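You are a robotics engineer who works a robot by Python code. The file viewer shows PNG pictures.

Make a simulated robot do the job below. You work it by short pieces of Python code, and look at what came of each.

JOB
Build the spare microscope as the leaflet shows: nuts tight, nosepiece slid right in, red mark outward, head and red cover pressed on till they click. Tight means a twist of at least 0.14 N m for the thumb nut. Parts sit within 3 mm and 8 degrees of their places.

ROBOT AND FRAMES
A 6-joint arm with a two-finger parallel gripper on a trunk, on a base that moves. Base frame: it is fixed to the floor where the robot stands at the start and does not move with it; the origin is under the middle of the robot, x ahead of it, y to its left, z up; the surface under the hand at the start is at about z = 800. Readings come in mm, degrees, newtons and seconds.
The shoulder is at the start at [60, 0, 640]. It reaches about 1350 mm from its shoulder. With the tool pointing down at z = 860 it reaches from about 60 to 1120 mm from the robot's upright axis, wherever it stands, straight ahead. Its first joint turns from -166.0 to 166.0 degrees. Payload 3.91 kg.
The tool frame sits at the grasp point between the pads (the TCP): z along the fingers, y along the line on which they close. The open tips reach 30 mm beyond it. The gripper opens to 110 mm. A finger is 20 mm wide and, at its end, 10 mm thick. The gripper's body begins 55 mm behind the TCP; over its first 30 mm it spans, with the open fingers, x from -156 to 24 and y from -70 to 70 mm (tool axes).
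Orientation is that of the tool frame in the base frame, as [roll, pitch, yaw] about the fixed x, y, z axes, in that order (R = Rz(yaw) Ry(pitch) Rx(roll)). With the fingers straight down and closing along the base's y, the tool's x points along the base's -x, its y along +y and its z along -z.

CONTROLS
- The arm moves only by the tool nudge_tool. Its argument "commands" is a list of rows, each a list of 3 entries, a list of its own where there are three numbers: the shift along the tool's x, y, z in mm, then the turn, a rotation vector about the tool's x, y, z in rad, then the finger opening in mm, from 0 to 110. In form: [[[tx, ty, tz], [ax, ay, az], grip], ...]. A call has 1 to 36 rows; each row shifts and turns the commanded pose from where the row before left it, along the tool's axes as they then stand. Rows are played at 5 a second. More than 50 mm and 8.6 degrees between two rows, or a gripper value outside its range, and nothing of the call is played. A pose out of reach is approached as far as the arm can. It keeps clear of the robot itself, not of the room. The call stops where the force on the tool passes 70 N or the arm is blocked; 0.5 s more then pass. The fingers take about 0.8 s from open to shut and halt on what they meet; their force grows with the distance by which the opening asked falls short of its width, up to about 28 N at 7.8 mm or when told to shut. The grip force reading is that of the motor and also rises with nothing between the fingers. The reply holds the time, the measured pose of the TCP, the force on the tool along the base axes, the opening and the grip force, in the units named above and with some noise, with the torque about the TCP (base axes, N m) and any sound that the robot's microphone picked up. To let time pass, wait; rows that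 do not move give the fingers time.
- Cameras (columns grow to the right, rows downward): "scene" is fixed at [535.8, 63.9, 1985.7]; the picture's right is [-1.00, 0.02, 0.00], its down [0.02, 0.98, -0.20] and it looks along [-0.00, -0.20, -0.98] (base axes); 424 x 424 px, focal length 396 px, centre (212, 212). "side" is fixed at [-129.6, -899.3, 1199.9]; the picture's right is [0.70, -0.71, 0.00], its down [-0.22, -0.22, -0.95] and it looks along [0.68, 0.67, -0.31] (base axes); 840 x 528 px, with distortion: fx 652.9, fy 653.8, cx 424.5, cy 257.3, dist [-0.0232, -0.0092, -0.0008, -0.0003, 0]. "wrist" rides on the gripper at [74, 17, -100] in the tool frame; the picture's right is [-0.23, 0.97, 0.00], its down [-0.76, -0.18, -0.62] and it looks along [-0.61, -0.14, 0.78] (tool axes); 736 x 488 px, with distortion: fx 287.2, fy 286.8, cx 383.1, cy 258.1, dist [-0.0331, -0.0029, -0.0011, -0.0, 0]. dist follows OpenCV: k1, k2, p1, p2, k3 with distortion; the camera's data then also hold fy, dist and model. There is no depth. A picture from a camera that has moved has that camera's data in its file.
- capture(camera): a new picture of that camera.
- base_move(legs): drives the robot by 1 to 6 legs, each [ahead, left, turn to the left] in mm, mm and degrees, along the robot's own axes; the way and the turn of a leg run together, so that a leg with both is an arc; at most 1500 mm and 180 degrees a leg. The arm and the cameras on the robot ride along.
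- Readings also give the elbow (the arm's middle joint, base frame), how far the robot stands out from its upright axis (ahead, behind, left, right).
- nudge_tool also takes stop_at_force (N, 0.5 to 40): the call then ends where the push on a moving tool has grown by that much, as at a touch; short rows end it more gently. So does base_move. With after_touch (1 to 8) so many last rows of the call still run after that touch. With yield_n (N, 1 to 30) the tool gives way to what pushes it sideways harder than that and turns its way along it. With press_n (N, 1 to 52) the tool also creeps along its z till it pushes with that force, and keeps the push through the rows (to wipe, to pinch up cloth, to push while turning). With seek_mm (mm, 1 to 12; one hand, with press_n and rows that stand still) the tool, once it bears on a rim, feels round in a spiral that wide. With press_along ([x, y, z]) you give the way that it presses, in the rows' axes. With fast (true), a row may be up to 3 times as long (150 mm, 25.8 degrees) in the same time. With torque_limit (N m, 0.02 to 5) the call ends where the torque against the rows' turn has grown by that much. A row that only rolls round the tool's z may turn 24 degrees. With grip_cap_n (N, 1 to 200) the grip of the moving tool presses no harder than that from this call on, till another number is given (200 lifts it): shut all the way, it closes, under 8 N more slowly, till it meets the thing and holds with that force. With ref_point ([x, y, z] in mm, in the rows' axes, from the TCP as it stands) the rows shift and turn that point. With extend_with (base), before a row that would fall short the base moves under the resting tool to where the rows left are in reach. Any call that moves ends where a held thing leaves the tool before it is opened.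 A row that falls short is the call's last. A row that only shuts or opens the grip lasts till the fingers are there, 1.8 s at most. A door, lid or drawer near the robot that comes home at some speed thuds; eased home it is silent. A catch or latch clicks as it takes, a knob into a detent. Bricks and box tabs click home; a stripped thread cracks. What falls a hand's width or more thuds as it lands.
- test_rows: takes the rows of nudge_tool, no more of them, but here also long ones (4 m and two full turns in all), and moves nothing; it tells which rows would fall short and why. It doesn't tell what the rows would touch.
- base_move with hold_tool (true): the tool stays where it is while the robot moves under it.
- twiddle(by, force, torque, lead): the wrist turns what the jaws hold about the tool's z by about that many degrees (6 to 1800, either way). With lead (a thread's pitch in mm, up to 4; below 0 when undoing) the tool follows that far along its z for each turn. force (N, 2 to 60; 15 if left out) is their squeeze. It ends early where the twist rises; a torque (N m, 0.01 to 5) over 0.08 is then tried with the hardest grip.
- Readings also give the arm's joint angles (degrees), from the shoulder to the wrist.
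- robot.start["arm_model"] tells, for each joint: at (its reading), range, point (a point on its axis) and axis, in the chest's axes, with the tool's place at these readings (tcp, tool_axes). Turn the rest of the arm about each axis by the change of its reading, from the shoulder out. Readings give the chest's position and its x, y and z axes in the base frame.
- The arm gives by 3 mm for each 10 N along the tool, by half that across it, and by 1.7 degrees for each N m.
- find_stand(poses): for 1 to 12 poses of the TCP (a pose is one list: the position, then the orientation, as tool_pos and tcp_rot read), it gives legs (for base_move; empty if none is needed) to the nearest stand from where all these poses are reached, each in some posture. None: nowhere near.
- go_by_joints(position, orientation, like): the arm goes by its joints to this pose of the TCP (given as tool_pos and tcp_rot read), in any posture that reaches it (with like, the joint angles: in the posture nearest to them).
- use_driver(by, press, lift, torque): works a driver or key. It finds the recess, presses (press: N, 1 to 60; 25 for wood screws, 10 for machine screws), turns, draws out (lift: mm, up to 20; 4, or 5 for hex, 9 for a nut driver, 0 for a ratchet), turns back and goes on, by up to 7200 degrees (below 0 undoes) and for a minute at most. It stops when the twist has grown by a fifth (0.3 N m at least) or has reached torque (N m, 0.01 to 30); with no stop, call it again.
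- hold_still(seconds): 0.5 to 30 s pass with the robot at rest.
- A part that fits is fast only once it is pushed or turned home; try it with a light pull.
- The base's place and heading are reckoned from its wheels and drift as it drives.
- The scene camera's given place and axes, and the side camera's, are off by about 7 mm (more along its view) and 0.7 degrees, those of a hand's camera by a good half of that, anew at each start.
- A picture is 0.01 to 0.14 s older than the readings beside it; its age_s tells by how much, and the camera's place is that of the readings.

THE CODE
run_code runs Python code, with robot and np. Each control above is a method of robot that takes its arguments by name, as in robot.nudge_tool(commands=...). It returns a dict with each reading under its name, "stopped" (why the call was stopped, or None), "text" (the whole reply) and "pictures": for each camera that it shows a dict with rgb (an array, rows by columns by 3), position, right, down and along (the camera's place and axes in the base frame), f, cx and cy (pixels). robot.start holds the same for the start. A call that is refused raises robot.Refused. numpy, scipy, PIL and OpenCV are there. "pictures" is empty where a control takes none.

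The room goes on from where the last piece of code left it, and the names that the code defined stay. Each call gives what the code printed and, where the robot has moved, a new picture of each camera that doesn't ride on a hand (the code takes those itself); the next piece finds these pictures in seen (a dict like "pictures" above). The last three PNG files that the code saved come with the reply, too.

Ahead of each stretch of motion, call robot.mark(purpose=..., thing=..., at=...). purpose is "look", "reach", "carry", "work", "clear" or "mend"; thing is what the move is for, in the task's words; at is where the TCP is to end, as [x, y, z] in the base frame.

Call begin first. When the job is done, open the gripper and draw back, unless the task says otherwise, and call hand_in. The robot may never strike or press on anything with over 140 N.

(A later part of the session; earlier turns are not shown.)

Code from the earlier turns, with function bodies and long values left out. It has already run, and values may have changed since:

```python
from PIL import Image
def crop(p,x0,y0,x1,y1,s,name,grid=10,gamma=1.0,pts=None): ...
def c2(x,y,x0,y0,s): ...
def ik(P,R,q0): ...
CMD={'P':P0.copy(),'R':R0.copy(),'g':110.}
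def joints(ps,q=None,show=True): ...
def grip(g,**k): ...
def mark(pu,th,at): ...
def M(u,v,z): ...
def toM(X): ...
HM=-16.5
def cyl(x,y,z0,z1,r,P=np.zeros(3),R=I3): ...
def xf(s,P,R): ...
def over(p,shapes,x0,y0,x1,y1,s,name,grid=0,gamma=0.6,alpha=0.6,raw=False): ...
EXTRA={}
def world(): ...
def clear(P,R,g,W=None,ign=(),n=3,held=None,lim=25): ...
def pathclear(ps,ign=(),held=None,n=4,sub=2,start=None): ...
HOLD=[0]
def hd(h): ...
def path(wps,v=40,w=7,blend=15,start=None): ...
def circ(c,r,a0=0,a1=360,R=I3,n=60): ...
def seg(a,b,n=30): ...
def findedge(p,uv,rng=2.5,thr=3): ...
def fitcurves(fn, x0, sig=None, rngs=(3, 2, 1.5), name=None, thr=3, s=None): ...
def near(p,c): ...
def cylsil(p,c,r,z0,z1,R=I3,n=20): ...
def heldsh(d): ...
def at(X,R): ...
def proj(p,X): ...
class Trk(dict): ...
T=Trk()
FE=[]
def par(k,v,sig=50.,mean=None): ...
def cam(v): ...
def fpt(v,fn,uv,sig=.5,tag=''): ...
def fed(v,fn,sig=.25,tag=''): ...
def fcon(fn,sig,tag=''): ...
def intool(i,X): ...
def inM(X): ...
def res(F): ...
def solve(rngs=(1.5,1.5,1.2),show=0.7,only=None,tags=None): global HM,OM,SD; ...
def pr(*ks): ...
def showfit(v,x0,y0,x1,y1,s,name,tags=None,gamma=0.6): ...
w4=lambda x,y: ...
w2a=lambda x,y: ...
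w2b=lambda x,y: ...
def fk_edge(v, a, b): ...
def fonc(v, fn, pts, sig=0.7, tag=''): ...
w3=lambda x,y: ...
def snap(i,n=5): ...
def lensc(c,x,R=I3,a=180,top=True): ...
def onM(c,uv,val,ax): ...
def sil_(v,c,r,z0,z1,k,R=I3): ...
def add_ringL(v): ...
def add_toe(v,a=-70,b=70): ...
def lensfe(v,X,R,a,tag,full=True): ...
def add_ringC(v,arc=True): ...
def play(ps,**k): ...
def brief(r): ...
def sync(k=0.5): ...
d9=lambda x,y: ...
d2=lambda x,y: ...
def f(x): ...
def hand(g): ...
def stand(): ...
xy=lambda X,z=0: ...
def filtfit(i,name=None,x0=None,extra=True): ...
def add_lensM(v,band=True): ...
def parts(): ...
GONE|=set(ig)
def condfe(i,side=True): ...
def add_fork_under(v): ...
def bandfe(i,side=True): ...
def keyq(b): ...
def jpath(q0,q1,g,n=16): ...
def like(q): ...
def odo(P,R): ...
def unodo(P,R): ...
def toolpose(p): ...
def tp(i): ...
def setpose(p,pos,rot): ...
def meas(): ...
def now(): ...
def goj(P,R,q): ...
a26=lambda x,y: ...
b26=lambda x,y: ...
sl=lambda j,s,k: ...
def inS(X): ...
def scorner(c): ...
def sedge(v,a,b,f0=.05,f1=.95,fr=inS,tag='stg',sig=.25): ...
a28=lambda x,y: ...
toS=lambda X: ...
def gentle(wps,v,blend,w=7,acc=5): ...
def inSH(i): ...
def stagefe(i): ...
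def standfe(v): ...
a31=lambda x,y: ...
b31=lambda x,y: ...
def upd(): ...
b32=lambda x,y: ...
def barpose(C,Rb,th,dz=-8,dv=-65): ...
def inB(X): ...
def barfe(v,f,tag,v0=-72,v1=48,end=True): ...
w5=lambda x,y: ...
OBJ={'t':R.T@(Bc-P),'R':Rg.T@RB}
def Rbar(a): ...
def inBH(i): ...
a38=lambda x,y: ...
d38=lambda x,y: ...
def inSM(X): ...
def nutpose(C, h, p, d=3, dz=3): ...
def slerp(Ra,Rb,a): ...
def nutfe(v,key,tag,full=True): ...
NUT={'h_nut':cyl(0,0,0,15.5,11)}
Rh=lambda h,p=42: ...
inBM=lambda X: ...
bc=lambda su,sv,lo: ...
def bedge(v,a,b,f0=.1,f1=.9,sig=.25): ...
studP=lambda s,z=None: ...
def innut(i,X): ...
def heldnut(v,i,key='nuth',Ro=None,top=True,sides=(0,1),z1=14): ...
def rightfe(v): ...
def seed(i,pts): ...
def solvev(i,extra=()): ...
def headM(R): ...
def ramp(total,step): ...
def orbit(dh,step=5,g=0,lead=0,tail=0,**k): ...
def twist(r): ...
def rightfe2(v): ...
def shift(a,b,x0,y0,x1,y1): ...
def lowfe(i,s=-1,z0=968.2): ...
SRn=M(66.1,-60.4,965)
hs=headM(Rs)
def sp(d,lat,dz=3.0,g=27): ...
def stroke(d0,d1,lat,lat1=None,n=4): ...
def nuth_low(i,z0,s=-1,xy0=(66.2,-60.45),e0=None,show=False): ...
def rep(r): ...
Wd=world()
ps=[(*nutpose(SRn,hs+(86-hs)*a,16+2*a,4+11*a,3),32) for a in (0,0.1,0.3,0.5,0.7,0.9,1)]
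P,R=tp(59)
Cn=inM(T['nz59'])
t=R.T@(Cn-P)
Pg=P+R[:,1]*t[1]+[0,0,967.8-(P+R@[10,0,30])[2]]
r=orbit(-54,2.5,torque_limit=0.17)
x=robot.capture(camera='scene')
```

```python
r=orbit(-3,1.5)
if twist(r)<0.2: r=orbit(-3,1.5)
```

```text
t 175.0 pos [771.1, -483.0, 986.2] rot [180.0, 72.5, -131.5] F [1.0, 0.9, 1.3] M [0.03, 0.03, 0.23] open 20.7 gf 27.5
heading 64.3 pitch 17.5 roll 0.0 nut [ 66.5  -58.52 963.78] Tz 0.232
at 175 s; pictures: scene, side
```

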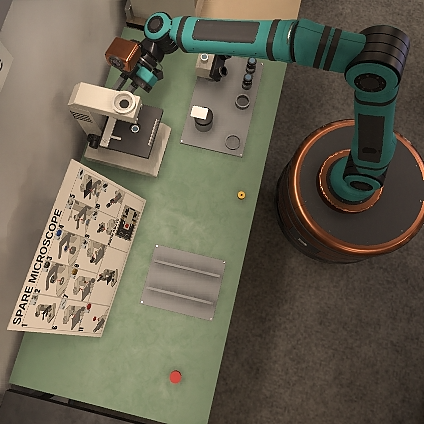

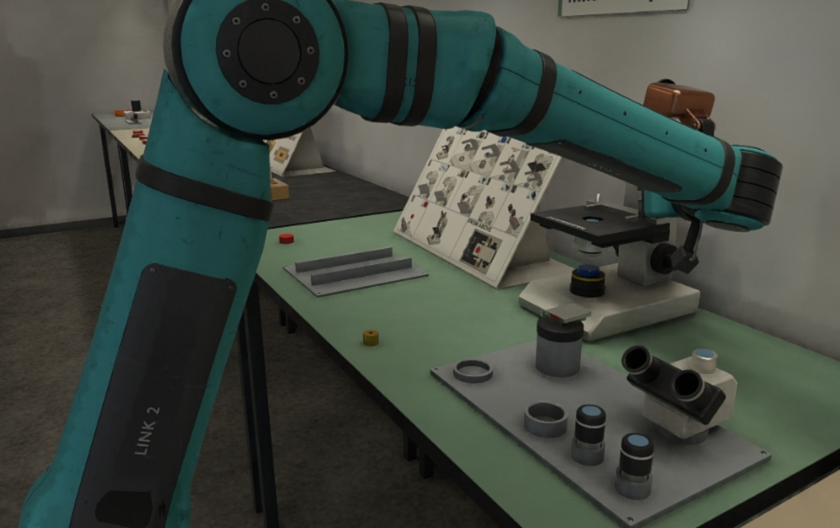

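```python
EXTRA['nutR']=cyl(SRn[0],SRn[1],965,980.5,11.1)
NB=np.array([*T['nutB'][:2],800.9]);SL=M(66,60,965);Wd=world()
for h in (0,-10,-20,-30):
    for p in (20,23):
        P,R=nutpose(NB,h,p,6,2.5);q,e=ik(P,R,np.array([-20,0,130,-110,40,110.]));print(h,p,clear(P,R,40,Wd,['nutB'],4,lim=20),q.round(0),round(e,1))
for p in (20,23):
  for z in (982,968):
    for h in (0,-5,-10,-20,-40,-45):
        P,R=nutpose(M(66,60,z),h,p,6,2.5);q,e=ik(P,R,np.array([-5,10,100,-80,40,80.]));print(p,z,h,clear(P,R,22,Wd,['studL','Mh_bar','Mh_p1',('tip+','stageM'),('tip-','stageM')],3,lim=15),q.round(0),round(e,1))
for h in (-38,-42,-46):
  for p in (16,20):
    for d in (1,30):
        o=[]
        for s in(-4,4):
            P,R=nutpose(SL,h,p,d,3);o+=clear(P+R[:,1]*s,R,27,Wd,['studL','Mh_bar','Mh_p1',('tip+','stageM'),('tip-','stageM')],4,lim=15)
        print(h,p,d,sorted(o)[:3])
```

```text
0 20 [(2.4, 'tip+', 'table'), (2.4, 'tip-', 'table'), (12.0, 'fin+', 'table'), (12.0, 'fin-', 'table')] [ -36.  -15.  147. -100.   49.  129.] 0.0
0 23 [(2.4, 'tip+', 'table'), (2.4, 'tip-', 'table'), (13.3, 'fin+', 'table'), (13.3, 'fin-', 'table')] [-35. -15. 146. -96.  46. 125.] 0.0
-10 20 [(2.4, 'tip+', 'table'), (2.4, 'tip-', 'table'), (12.0, 'fin+', 'table'), (12.0, 'fin-', 'table')] [-39. -11. 144. -91.  59. 129.] 0.0
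-10 23 [(2.4, 'tip+', 'table'), (2.4, 'tip-', 'table'), (13.3, 'fin+', 'table'), (13.3, 'fin-', 'table')] [-39. -12. 143. -88.  56. 125.] 0.0
-20 20 [(2.4, 'tip+', 'table'), (2.4, 'tip-', 'table'), (12.0, 'fin+', 'table'), (12.0, 'fin-', 'table')] [-41.  -8. 141. -83.  67. 129.] 0.0
-20 23 [(2.4, 'tip+', 'table'), (2.4, 'tip-', 'table'), (13.3, 'fin+', 'table'), (13.3, 'fin-', 'table')] [-40.  -9. 140. -81.  65. 127.] 0.0
-30 20 [(2.4, 'tip+', 'table'), (2.4, 'tip-', 'table'), (12.0, 'fin+', 'table'), (12.0, 'fin-', 'table')] [-42.  -4. 137. -77.  75. 131.] 0.0
-30 23 [(2.4, 'tip+', 'table'), (2.4, 'tip-', 'table'), (13.3, 'fin+', 'table'), (13.3, 'fin-', 'table')] [-41.  -5. 137. -74.  73. 129.] 0.0
20 982 0 [(0.1, 'body', 'railL'), (7.0, 'rail', 'railL'), (9.6, 'body', 'arm')] [ -6.   8. 102. -87.  21.  95.] 0.0
20 982 -5 [(0.9, 'body', 'railL'), (7.0, 'rail', 'railL'), (10.7, 'body', 'arm')] [ -8.   8. 102. -85.  27.  95.] 0.0
20 982 -10 [(2.5, 'body', 'railL'), (7.0, 'rail', 'railL'), (12.0, 'body', 'arm')] [ -9.   9. 100. -84.  33.  96.] 0.0
20 982 -20 [(11.4, 'body', 'railL'), (12.5, 'rail', 'railL')] [-12.  12.  97. -81.  45.  97.] 0.0
20 982 -40 [(10.8, 'rail', 'leaflet')] [-14.  18.  89. -75.  66. 100.] 0.0
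20 982 -45 [(4.7, 'rail', 'leaflet')] [-15.  19.  87. -74.  71. 101.] 0.0
20 968 0 [(10.3, 'copper', 'ringH'), (11.5, 'cam', 'stageM'), (12.9, 'body', 'railL')] [ -6.   8. 104. -91.  21.  99.] 0.0
20 968 -5 [(12.2, 'cam', 'stageM'), (14.0, 'body', 'railL'), (14.2, 'tip-', 'column')] [ -8.   9. 103. -88.  27.  98.] 0.0
20 968 -10 [] [ -9.  10. 101. -86.  33.  99.] 0.0
20 968 -20 [] [-12.  12.  99. -82.  44.  99.] 0.0
20 968 -40 [(6.5, 'rail', 'leaflet')] [-14.  18.  90. -76.  66. 102.] 0.0
20 968 -45 [(0.5, 'rail', 'leaflet'), (8.4, 'body', 'leaflet')] [-15.  20.  88. -74.  71. 103.] 0.0
23 982 0 [(-5.1, 'body', 'railL'), (2.4, 'rail', 'railL'), (2.9, 'body', 'arm')] [ -6.   8. 101. -75.  21.  83.] 0.0
23 982 -5 [(-3.6, 'body', 'railL'), (2.4, 'rail', 'railL'), (4.2, 'body', 'arm')] [ -8.   9. 100. -76.  27.  87.] 0.0
23 982 -10 [(-2.3, 'body', 'railL'), (2.4, 'rail', 'railL'), (5.6, 'body', 'arm')] [ -9.   9.  99. -76.  33.  89.] 0.0
23 982 -20 [(8.6, 'body', 'railL'), (8.8, 'rail', 'railL'), (11.9, 'body', 'arm')] [-11.  12.  96. -75.  44.  93.] 0.0
23 982 -40 [(12.4, 'rail', 'leaflet')] [-14.  17.  88. -71.  66.  98.] 0.0
23 982 -45 [(6.3, 'rail', 'leaflet')] [-15.  19.  86. -70.  71.  99.] 0.0
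23 968 0 [(6.2, 'body', 'railL'), (8.6, 'flange', 'railL'), (11.8, 'copper', 'ringH')] [ -6.   8. 102. -79.  21.  87.] 0.0
23 968 -5 [(7.5, 'body', 'railL'), (13.0, 'cam', 'stageM'), (13.4, 'tip-', 'column')] [ -8.   9. 101. -79.  27.  90.] 0.0
23 968 -10 [(9.1, 'body', 'railL'), (14.4, 'tip-', 'column')] [ -9.  10. 100. -78.  32.  91.] 0.0
23 968 -20 [] [-11.  12.  97. -77.  44.  94.] 0.0
23 968 -40 [(7.9, 'rail', 'leaflet')] [-14.  18.  89. -72.  65.  99.] 0.0
23 968 -45 [(1.8, 'rail', 'leaflet'), (10.3, 'body', 'leaflet')] [-15.  19.  87. -71.  71. 100.] 0.0
-38 16 1 [(2.2, 'rail', 'leaflet'), (9.6, 'rail', 'leaflet')]
-38 16 30 [(1.1, 'tip-', 'column'), (3.9, 'body', 'leaflet'), (4.8, 'tip-', 'column')]
-38 20 1 [(4.5, 'rail', 'leaflet'), (11.6, 'rail', 'leaflet')]
-38 20 30 [(0.0, 'tip-', 'column'), (3.7, 'tip-', 'column'), (6.3, 'body', 'leaflet')]
-42 16 1 [(-2.2, 'rail', 'leaflet'), (4.3, 'rail', 'leaflet'), (10.1, 'body', 'leaflet')]
-42 16 30 [(-0.5, 'body', 'leaflet'), (2.0, 'tip-', 'column'), (4.9, 'rail', 'leaflet')]
-42 20 1 [(-0.1, 'rail', 'leaflet'), (6.4, 'rail', 'leaflet'), (12.9, 'body', 'leaflet')]
-42 20 30 [(1.0, 'tip-', 'column'), (1.7, 'body', 'leaflet'), (5.7, 'rail', 'leaflet')]
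-46 16 1 [(-2.4, 'rail', 'leaflet'), (-0.2, 'rail', 'leaflet'), (3.1, 'body', 'leaflet')]
-46 16 30 [(-2.5, 'body', 'leaflet'), (-0.2, 'cam', 'leaflet'), (1.0, 'body', 'leaflet')]
-46 20 1 [(-2.3, 'rail', 'leaflet'), (1.1, 'rail', 'leaflet'), (5.9, 'body', 'leaflet')]
-46 20 30 [(-2.3, 'body', 'leaflet'), (3.2, 'tip-', 'column'), (3.9, 'body', 'leaflet')]
at 175 s; pictures: none, as the robot has not moved
```

```python
P0,R0=CMD['P'].copy(),CMD['R'].copy();HOLD[0]=0
Pn,Rn=nutpose(NB,-20,20,6,2.5);Ppre=Pn-hd(HM-20)*22+[0,0,22]
st=(P0,R0,34)
wps=[(P0-hd(HM+64)*50+[0,0,18],R0,34),(M(-90,-140,1025),Rh(42,38),38),(M(-215,-50,1000),Rh(20,56),42),(M(-325,45,930),Rh(-5,48),42),(Ppre-hd(HM-20)*8+[0,0,30],Rh(-19,24),42),(Ppre,Rn,42)]
ps=path(wps,36,6.5,30,st)
print(pathclear(ps,ign=['Mh_bar','stageM','studR'],n=8,start=st));print(joints(ps).round(0))
```

```text
[(4.7, 'tip+', 'Mh_p2', 0), (5.4, 'tip-', 'nutR', 0), (6.4, 'tip+', 'nutR', 0), (12.0, 'fin-', 'nutR', 0), (12.7, 'fin+', 'nutR', 0), (16.5, 'tip+', 'nutB', 21), (16.5, 'tip-', 'nutB', 21), (21.8, 'fin+', 'Mh_p2', 0)]
n 22 end [-44. -10. 140. -80.  70. 127.] min [ -44.  -20.   96.  -80.   41. -105.] max [ 24.  15. 140.  80.  70. 127.] step [ 6.  4.  3. 12.  6. 18.]
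[[  21.   15.   96.   80.   65. -105.]
 [  23.   14.   96.   79.   67. -105.]
 [  24.   10.   99.   76.   65. -101.]
 [  24.    6.  102.   71.   60.  -96.]
 [  24.    3.  104.   66.   56.  -90.]
 [  23.   -1.  106.   59.   52.  -82.]
 [  22.   -4.  108.   51.   49.  -73.]
 [  18.   -8.  110.   42.   45.  -61.]
 [  14.  -10.  112.   31.   43.  -46.]
 [  10.  -13.  114.   20.   43.  -30.]
 [   5.  -14.  115.    9.   44.  -15.]
 [  -0.  -16.  118.   -0.   43.    0.]
 [  -6.  -18.  121.  -11.   41.   17.]
 [ -12.  -19.  124.  -22.   41.   35.]
 [ -19.  -20.  126.  -33.   43.   53.]
 [ -25.  -20.  129.  -43.   47.   70.]
 [ -30.  -19.  131.  -54.   50.   84.]
 [ -35.  -18.  133.  -63.   55.   97.]
 [ -40.  -16.  135.  -70.   61.  108.]
 [ -44.  -14.  137.  -75.   67.  118.]
 [ -44.  -11.  139.  -78.   69.  124.]
 [ -44.  -10.  140.  -80.   70.  127.]]
at 175 s; pictures: none, as the robot has not moved
```

```python
mark('clear','thumb nut',wps[0][0])
r=grip(34)
mark('reach','second thumb nut',Pn)
r=play(ps)
snap(62)
crop(W62,0,0,736,488,1.6,'a.png',0,0.7)
c=cam('W62');uv=proj(c,NB+[0,0,8])[0].astype(int)
over(c,[cyl(NB[0],NB[1],800.9,816.4,11.1)],uv[0]-60,uv[1]-45,uv[0]+60,uv[1]+45,10,'b.png',10,0.7,0.5,True)
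crop(D62,570,170,690,250,10,'c.png',0,0.7)
print('stand shift',shift(D42,D62,565,260,615,300),shift(D42,D62,560,105,690,150))
```

```text
t 175.5 pos [771.0, -483.4, 985.8] rot [179.6, 72.4, -131.9] F [0.3, -0.9, -0.3] M [0.0, -0.03, 0.0] open 34.7 gf 0.0
    ['mean force: [0.57, 0.64, 0.33]']
    err [-0.02 -0.56  0.76] [0.05 0.17 0.01]
t 181.1 pos [392.5, -215.1, 846.6] rot [-179.3, 69.9, 144.9] F [-0.3, -0.2, -0.2] M [-0.01, -0.02, 0.01] open 42.4 gf 0.0
    err [-0.75 -0.21  1.94] [-0.14  0.22  0.05]
stand shift (array([0.08, 0.04], dtype=float32), 0.999) (array([0.09, 0.01], dtype=float32), 0.998)
at 181 s; pictures: scene, side, a.png, b.png, c.png
```

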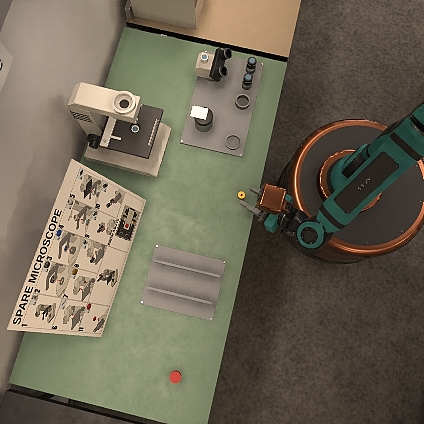

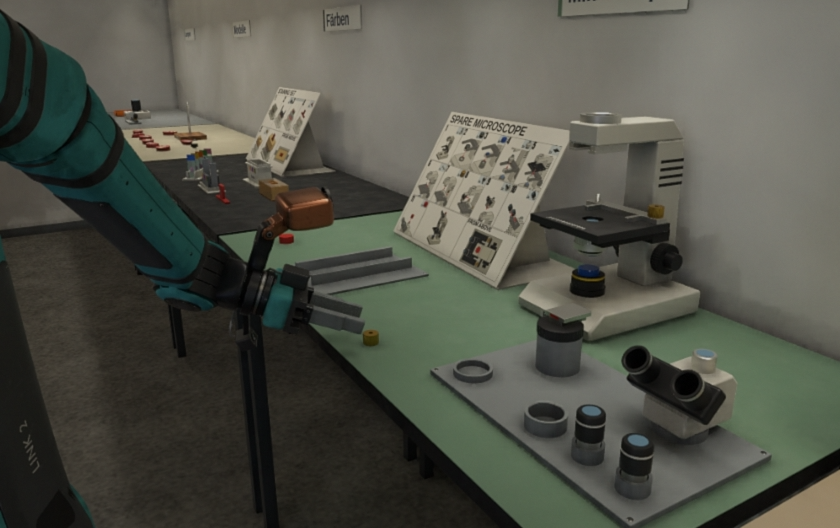

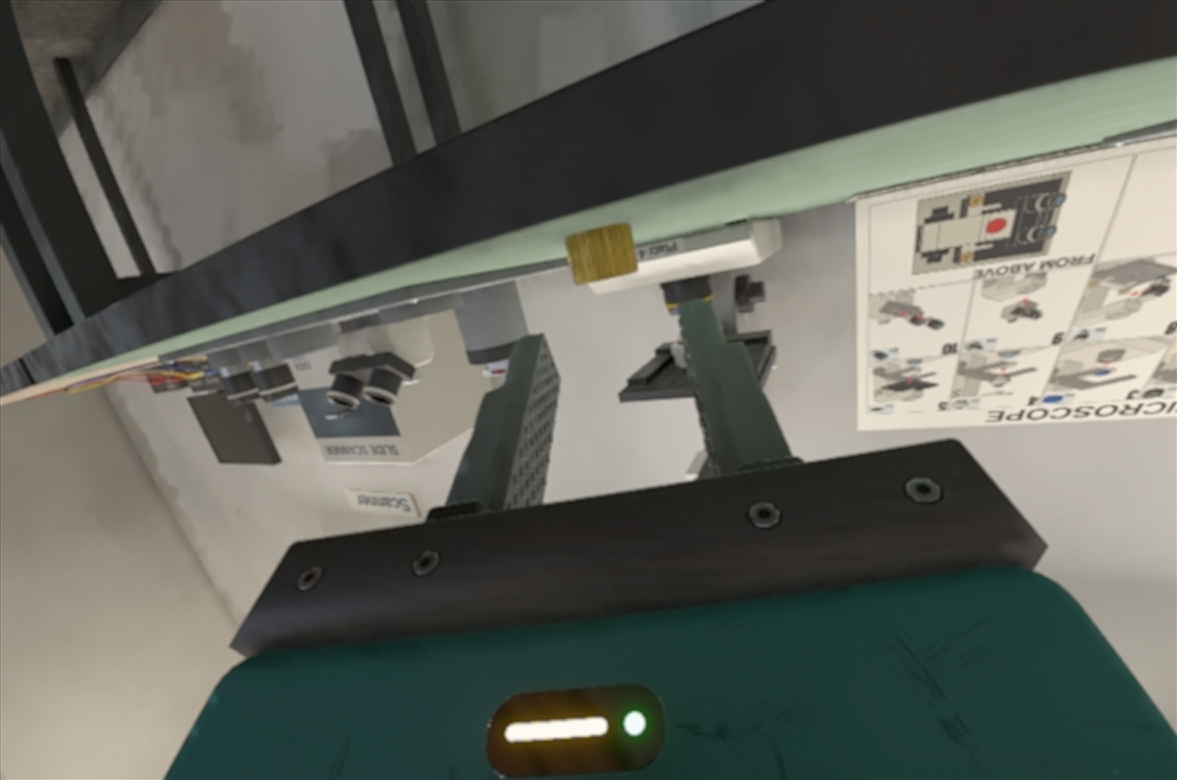

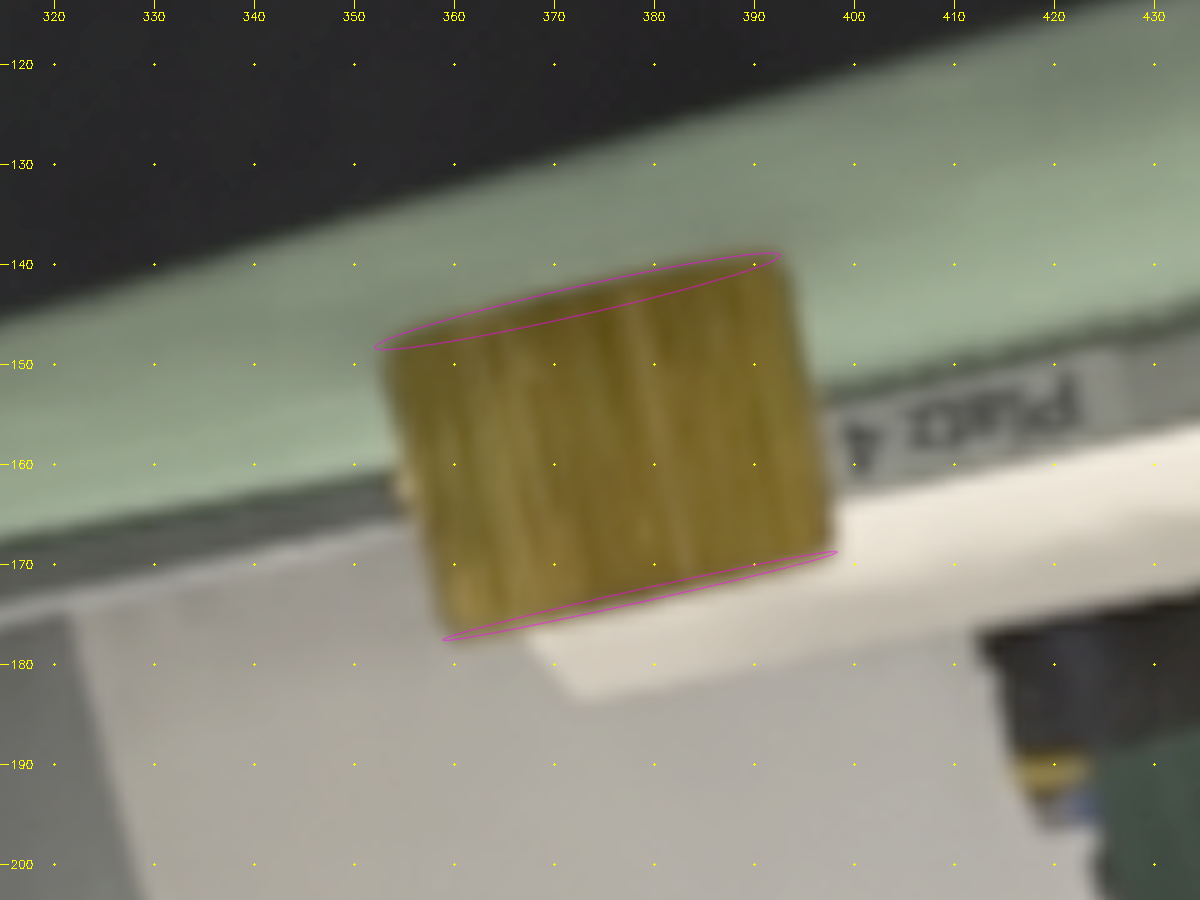

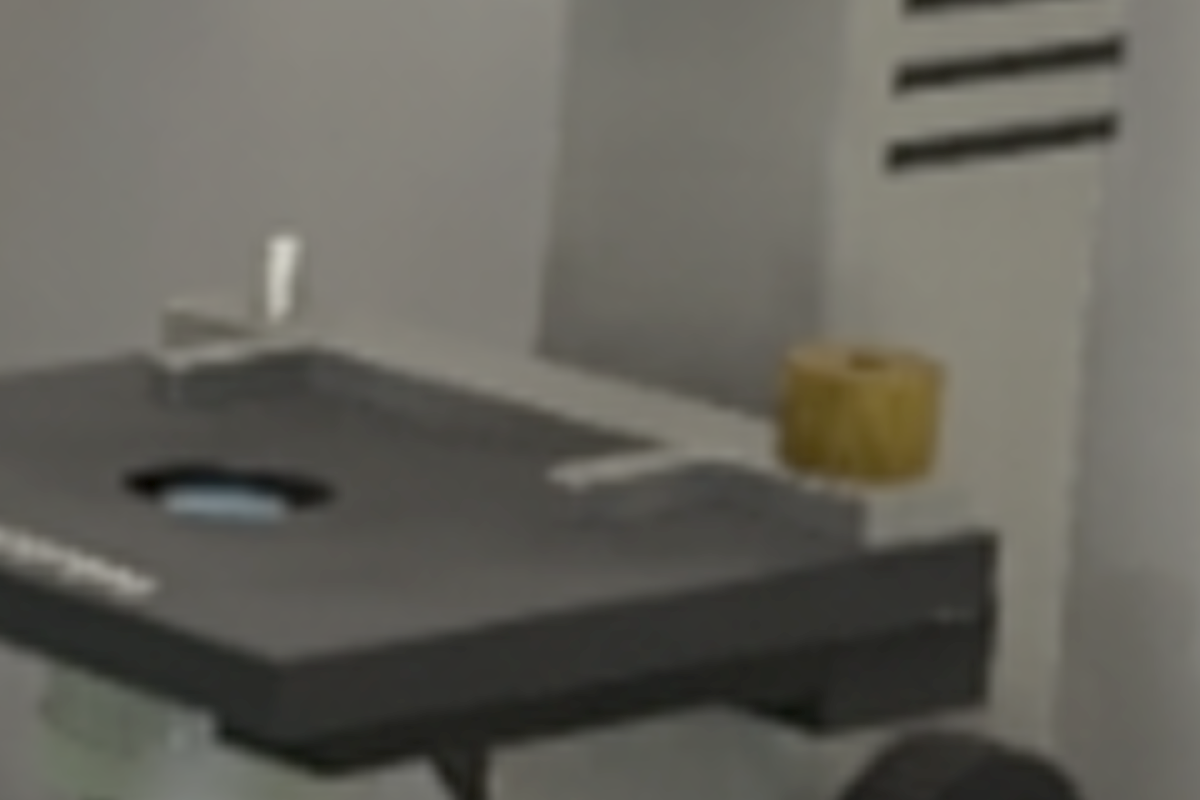

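```python
nutfe('W62','nutB','nutB',False);solve(only=['e62','nutB'],tags='nutB');pr('e62','nutB')
CMD['P'],CMD['R']=tp(62);NB=np.array([*T['nutB'][:2],T['nutB'][2]-T['ndim'][1]])
Pn,Rn=nutpose(NB,-20,20,6,3)
r=play(gentle([(Pn,Rn,38)],14,10),stop_at_force=6)
snap(63,4);nutfe('W63','nutB','nutB',False);FE.pop(-4)
fed('W63',lambda:circ(T['nutB'],T['ndim'][0],near(cam('W63'),T['nutB'])-70,near(cam('W63'),T['nutB'])+70),tag='nutB')
solve((4,3,2,1.5),only=['e63'],tags='nutB');pr('e63')
P,R=tp(63);print('off',P-Pn,'nut in tool',R.T@(NB-P))
showfit('W63',320,160,440,260,10,'a.png')
```

```text
[]
e62 [ 0.97 -0.98 -0.18  0.03  0.03 -0.  ] +- [0.55 0.56 0.31 0.12 0.12 0.12]
nutB [ 424.94 -236.61  816.48] +- [0.37 0.44 0.3 ]
t 182.9 pos [411.2, -226.7, 823.5] rot [-179.8, 70.3, 144.3] F [-1.3, 0.5, -0.4] M [-0.03, 0.04, -0.01] open 37.7 gf 0.0
    err [0.12 0.98 0.3 ] [-0.23 -0.2  -0.08]
[]
e63 [-0.09 -0.25 -0.13 -0.   -0.   -0.  ] +- [0.39 0.36 0.14 0.12 0.12 0.12]
off [-0.02  0.93  0.51] nut in tool [15.32 -0.72 26.  ]
at 183 s; pictures: scene, side, a.png
```

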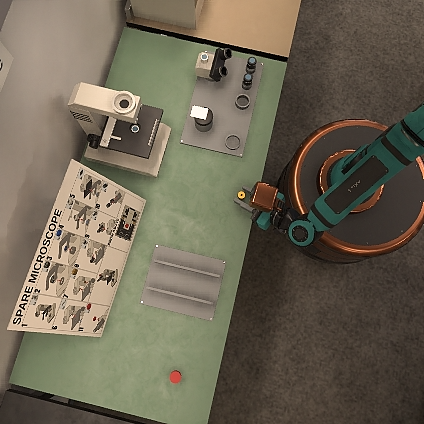

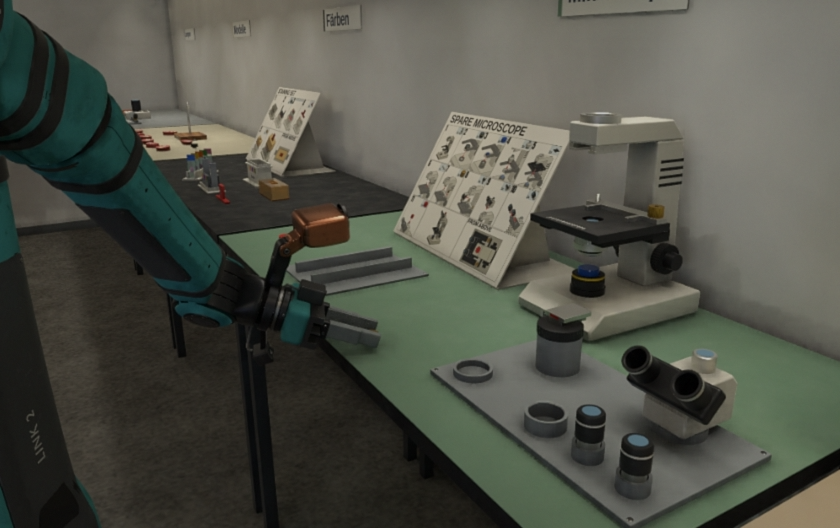

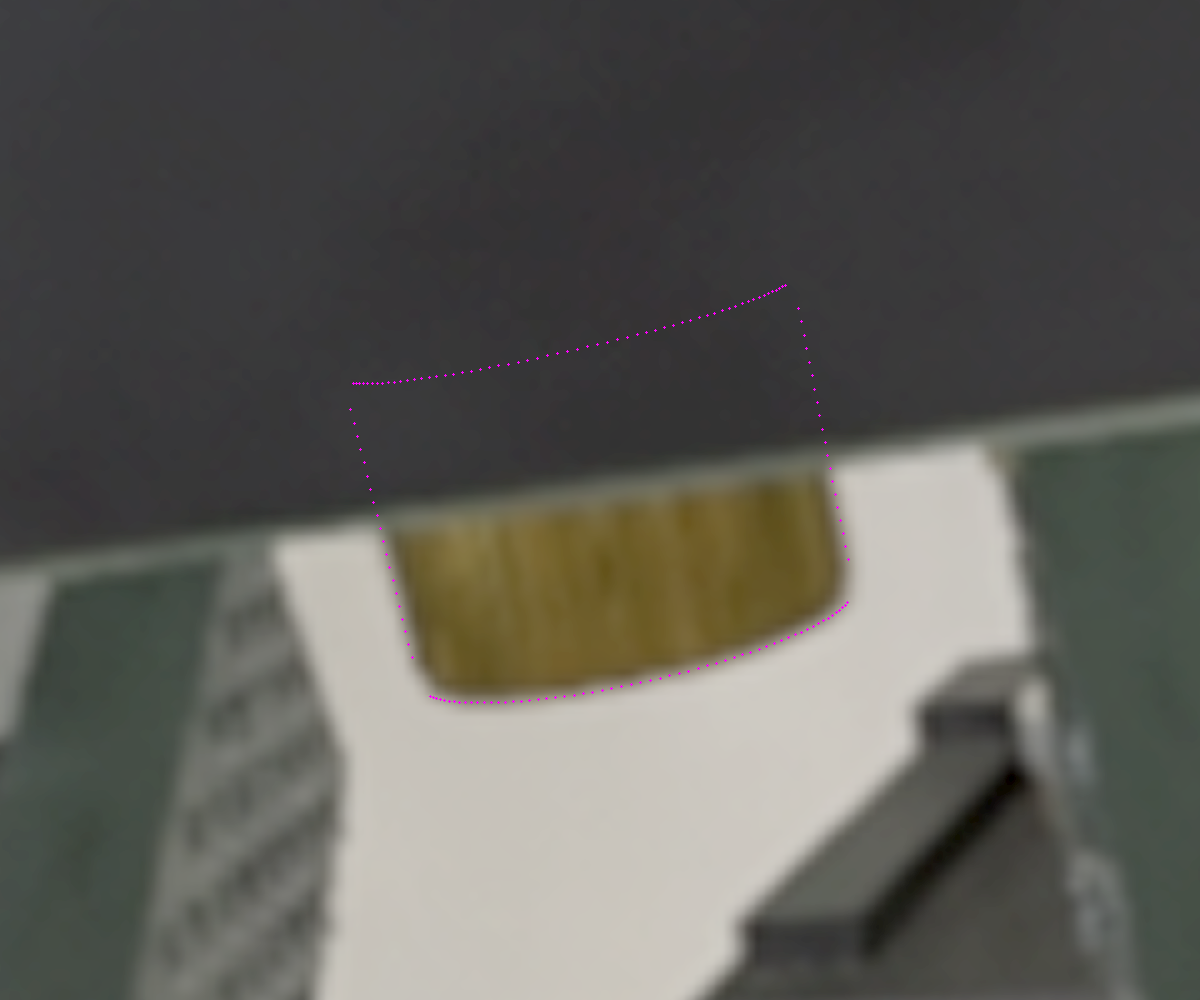

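```python
r=grip(0,grip_cap_n=18)
OBJ['t']=R.T@(NB-P);OBJ['t'][1]=-0.1;OBJ['R']=Rn.T.copy();GONE.add('nutB');HOLD[0]=22
C0=CMD['P']+CMD['R']@OBJ['t'];R20=lambda h:Rh(h,20)
wps=[(at(C0+[0,0,70],R20(-20)),R20(-20),0),(at(M(-170,85,975),R20(-16)),R20(-16),0),(at(M(10,76,990),R20(-17)),R20(-17),0),(at(M(60,62,988),R20(-20)),R20(-20),0),(at(M(66,60,981),R20(-20)),R20(-20),0)]
ps=gentle(wps,32,25)
print(pathclear(ps,ign=[('h_nut','table'),('tip+','table'),('tip-','table')],held=heldsh(NUT),n=10));joints(ps)
snap(64,2);crop(W64,320,160,440,260,8,'a.png',0,0.7)
```

```text
t 184.1 pos [411.3, -227.4, 822.5] rot [-179.2, 70.2, 144.9] F [0.3, -0.8, 0.3] M [-0.02, -0.02, 0.03] open 21.2 gf 16.4
    ['mean force: [0.15, -0.03, -0.08]']
    err [ 0.22  0.28 -0.7 ] [-0.34 -0.   -0.04]
[(2.5, 'h_nut', 'studL', 19), (11.1, 'rail', 'railL', 17), (11.3, 'tip-', 'studL', 19), (11.4, 'tip+', 'studL', 19), (11.5, 'body', 'railL', 18), (14.9, 'fin+', 'table', 0), (14.9, 'fin-', 'table', 0), (16.4, 'body', 'arm', 18), (16.4, 'h_nut', 'Mh_bar', 19), (17.7, 'rail', 'arm', 17)]
n 20 end [-12.  12.  97. -80.  45.  97.] min [-41. -12.  97. -83.  45.  97.] max [-12.  12. 140. -80.  68. 129.] step [3. 2. 3. 1. 3. 3.]
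at 184 s; pictures: scene, side, a.png
```

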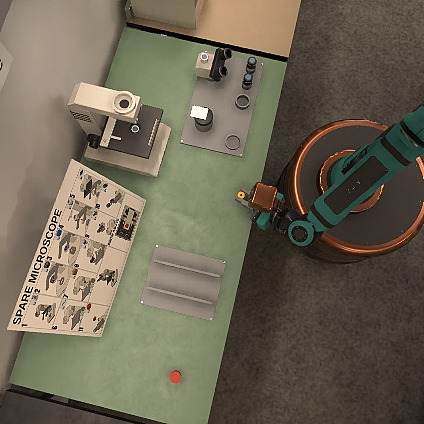

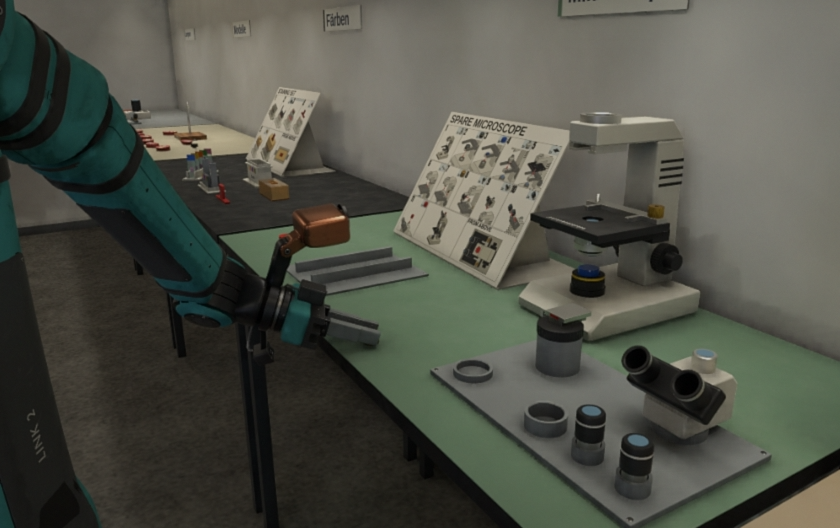

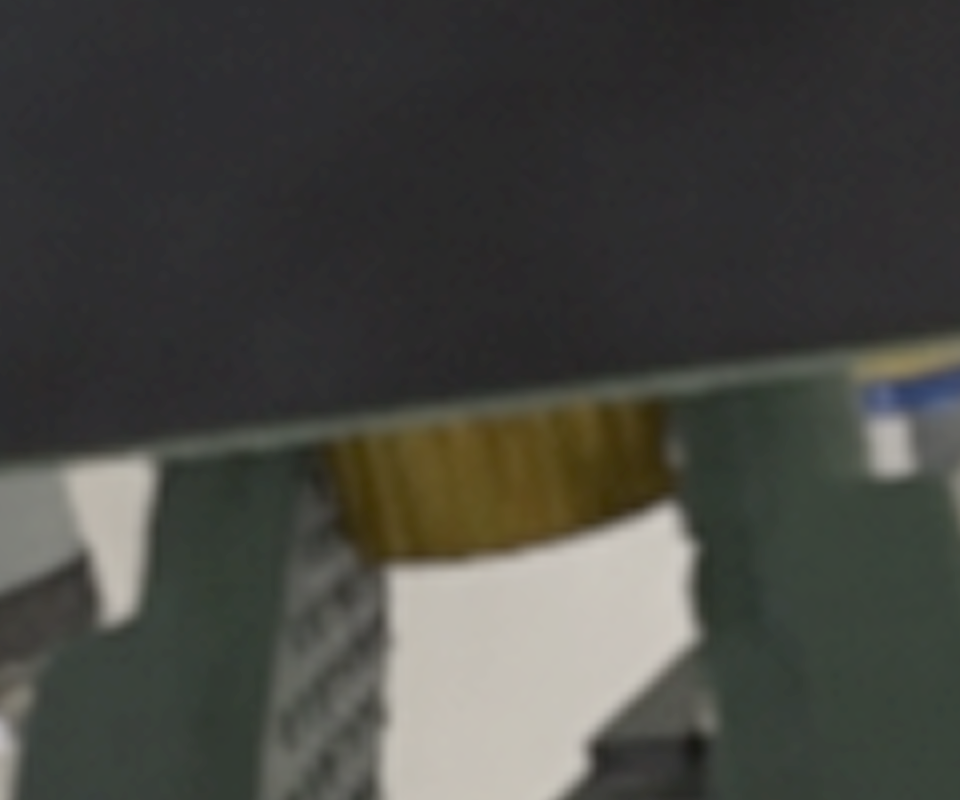

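```python
wps[-1]=(at(M(66,60,982),R20(-20)),R20(-20),0)
ps=gentle(wps,32,25)
mark('carry','second thumb nut',at(M(66,60,968),R20(-20)))
r=play(ps)
snap(65)
crop(W65,0,0,736,488,1.6,'a.png',0,0.7)
P,R=tp(65)
over(cam('W65'),[stand()['studL'],EXTRA['Mh_bar'],EXTRA['nutR'],EXTRA['stageM'],xf(heldsh(NUT)['h_nut'],P,R)],290,110,460,250,8,'b.png',10,0.7,0.4,True)
crop(D65,560,160,660,230,10,'c.png',10,0.7)
```

```text
t 188.5 pos [794.4, -349.2, 1005.4] rot [-179.7, 70.1, 144.3] F [0.1, 0.2, -0.5] M [0.01, 0.03, 0.0] open 21.2 gf 15.8
    err [-0.53 -0.41  0.51] [-0.14 -0.02 -0.17]
at 189 s; pictures: scene, side, a.png, b.png, c.png
```

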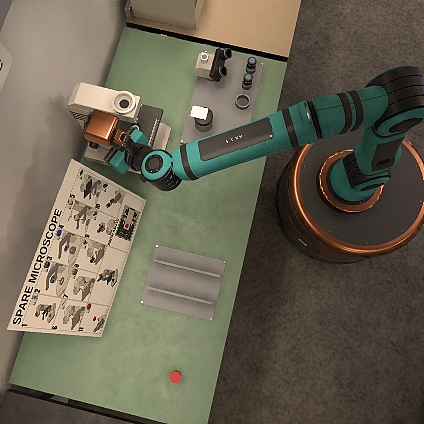

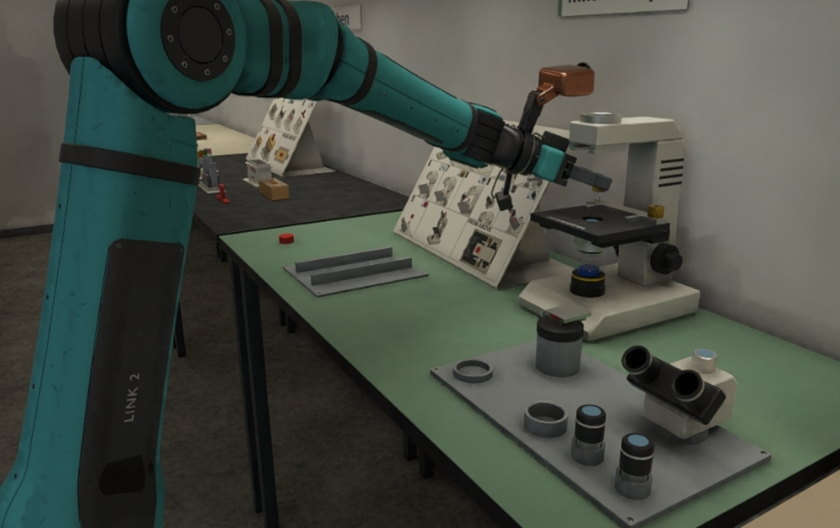

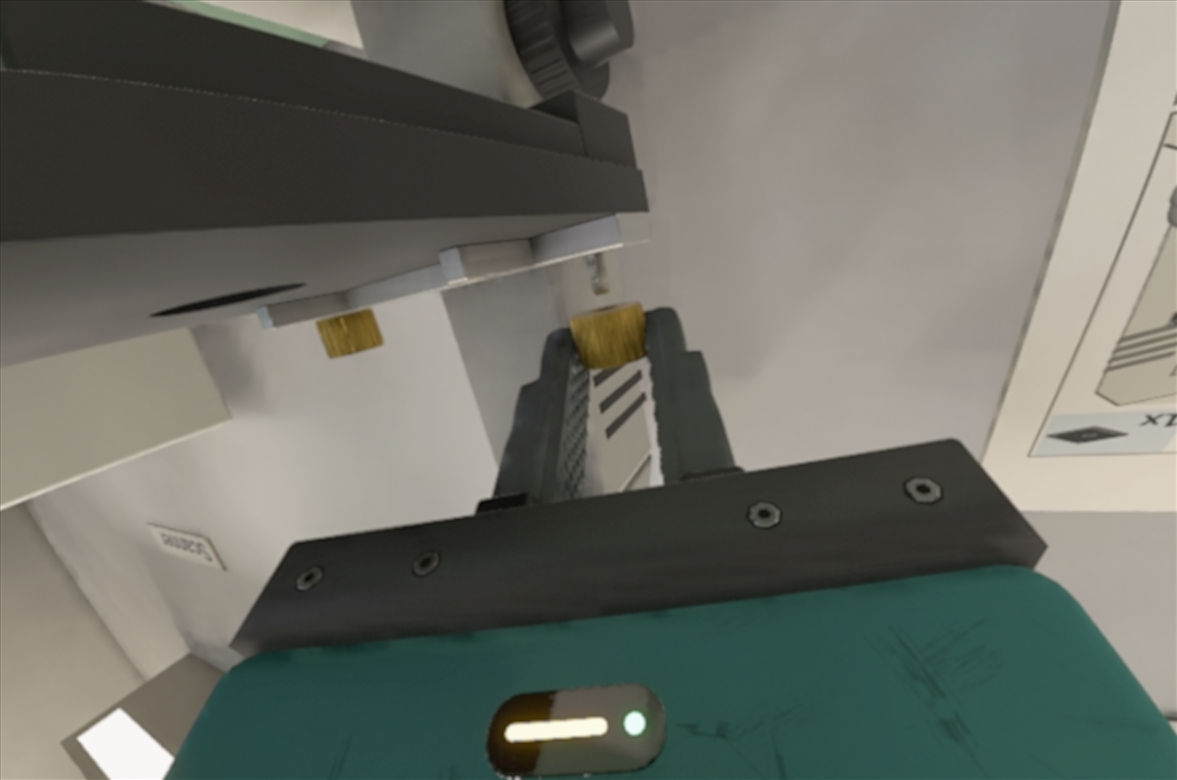

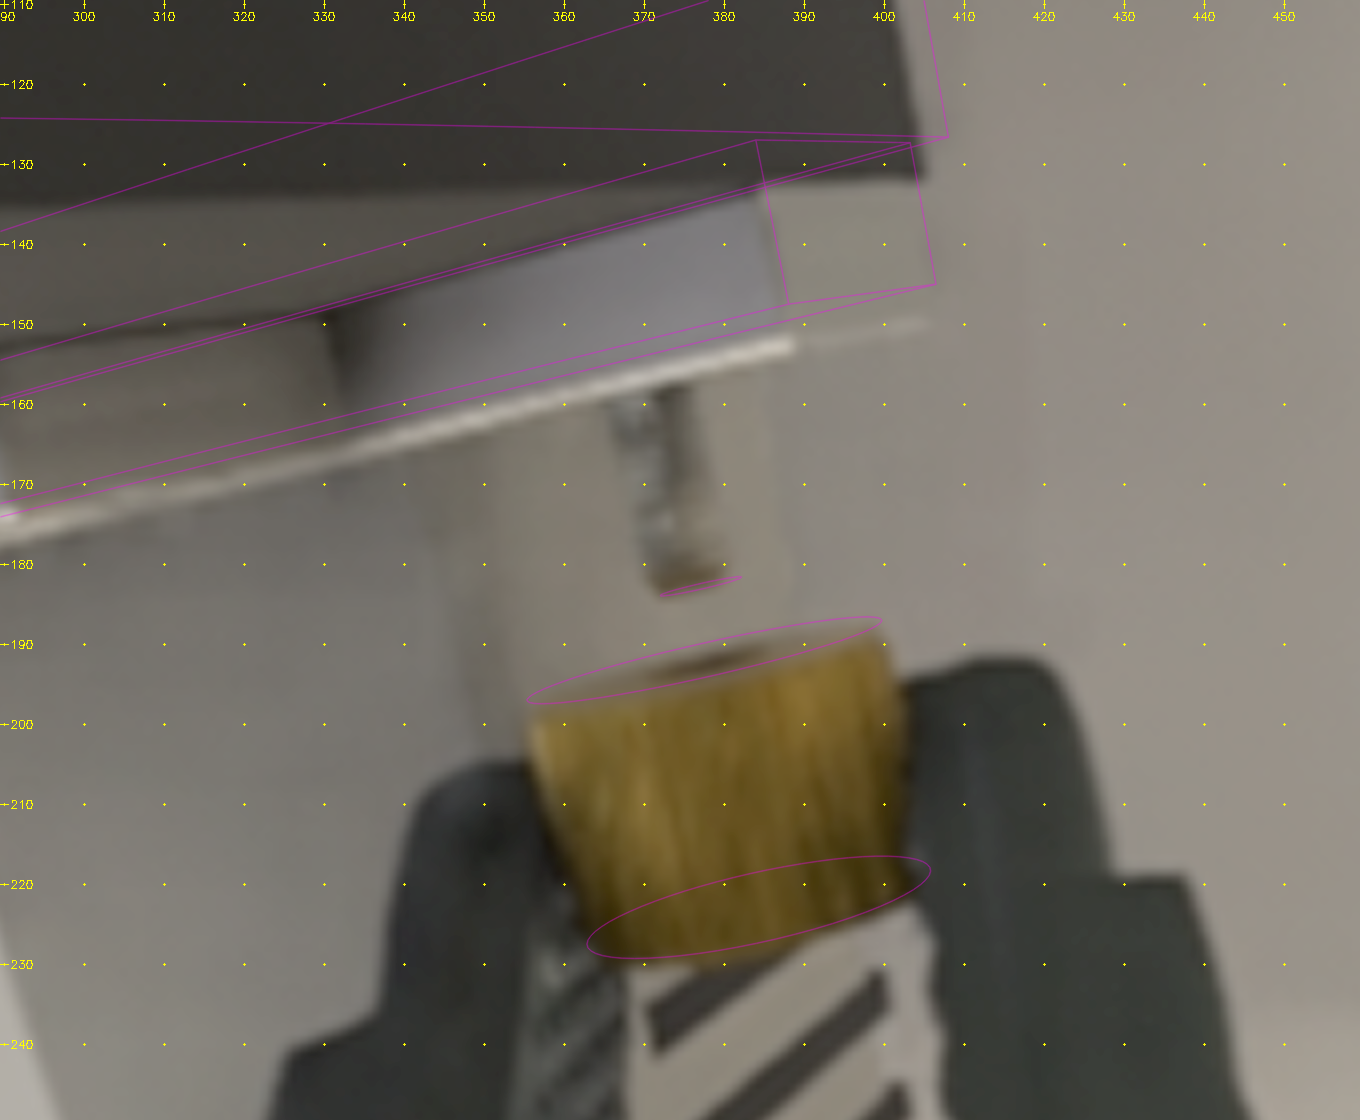

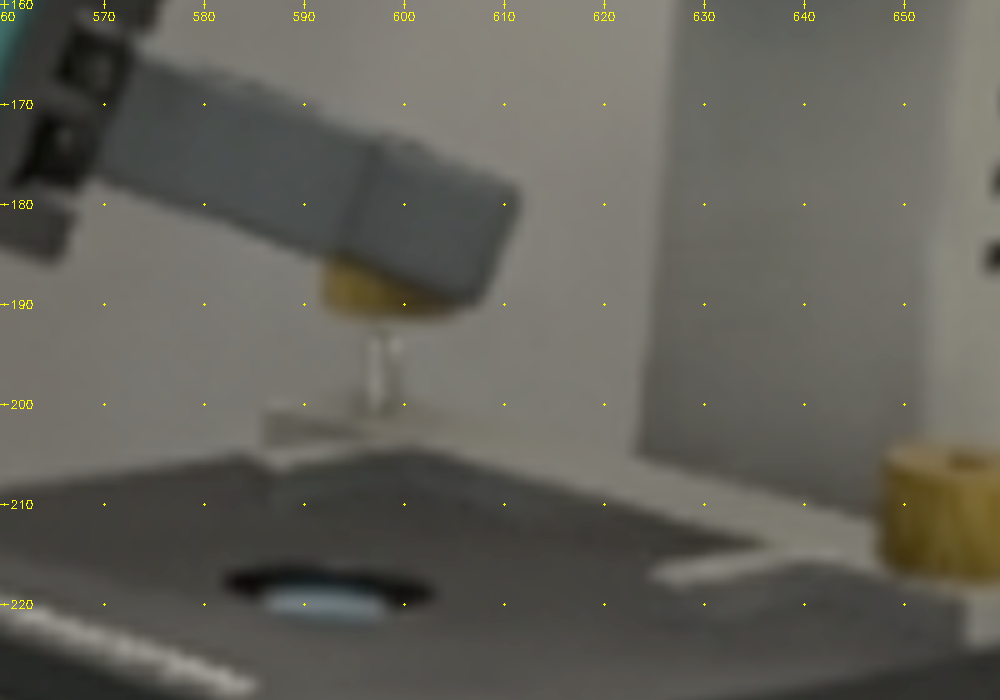

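```python
par('nutR',[66.1,-60.2,964.9],[.3,.3,.3])
def leftfe(v,stud=True):
    sedge(v,(0,1,0),(1,1,0),.25,.55,inSM,'stM');sedge(v,(0,1,0),(1,1,0),.85,.98,inSM,'stM');sedge(v,(1,1,0),(1,1,1),.15,.85,inSM,'stM')
    fed(v,lambda:inM(seg((T['col'][0],-T['col'][1],975),(T['col'][0],-T['col'][1],1030))),tag='col')
    if stud:
        for k in(0,1): fed(v,lambda k=k:sil_(v,inM(T['nutR']),T['ndim'][0],5,14,k),tag='nutR')
        sedge(v,(0,-1,0),(1,-1,0),.3,.55,inSM,'stM')
        fed(v,lambda:sil_(v,studP(1),2.5,-11,-2,0),tag='stud');fed(v,lambda:sil_(v,studP(1),2.5,-11,-2,1),tag='stud')
seed(65,[(lambda:inSM(scorner((1,1,0))),(405.7,131.8)),(lambda:bc(-1,1,0),(388.5,153)),(lambda:studP(1,977),(376,183))])
leftfe('W65');par('nuthB',OBJ['t'],[.7,.3,.7]);fN=heldnut('W65',65,'nuthB');FE.pop(-3)
fpt('W65',lambda:fN((0,0,0))[None],(377.8,192.3),.3,'nuth')
solvev(65,['nuthB']);print(toM(fN((0,0,0))))
k=int(proj(cam('D65'),sil_('D65',fN((0,0,0)),11,1,14,1))[0,0]<proj(cam('D65'),sil_('D65',fN((0,0,0)),11,1,14,0))[0,0])
heldnut('D65',65,'nuthB',top=False,sides=(k,),z1=6.5);solvev(65,['nuthB']);print(toM(fN((0,0,0))))
showfit('W65',0,60,440,280,4,'a.png')
c=cam('D65');crop(c,580,175,620,210,25,'b.png',0,0.7,np.vstack([proj(c,circ(studP(1,977),2.5)),proj(c,circ(studP(1,965),2.5)),proj(c,fN(circ((0,0,0),11.1)))]))
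c=cam('W65');crop(c,340,150,420,235,12,'c.png',0,0.7,np.vstack([proj(c,sil_('W65',studP(1),2.5,-13,3,k)) for k in(0,1)]+[proj(c,fN(circ((0,0,0),3.1))),proj(c,fN(circ((0,0,0),11.1))),proj(c,fN(circ((0,0,15.5),11.1)))]))
```

```text
[]
e65 [-0.4   1.33 -1.77 -0.09 -0.08  0.09] +- [0.19 0.15 0.04 0.05 0.07 0.11]
nuthB [15.19 -0.16 25.56] +- [0.21 0.07 0.37]
[ 64.56  60.55 981.26]
[]
e65 [-0.21  1.24 -1.77 -0.09 -0.09 -0.02] +- [0.17 0.13 0.04 0.05 0.07 0.1 ]
nuthB [14.33 -0.35 26.93] +- [0.13 0.06 0.23]
[ 66.19  59.77 981.61]
at 189 s; pictures: a.png, b.png, c.png
```

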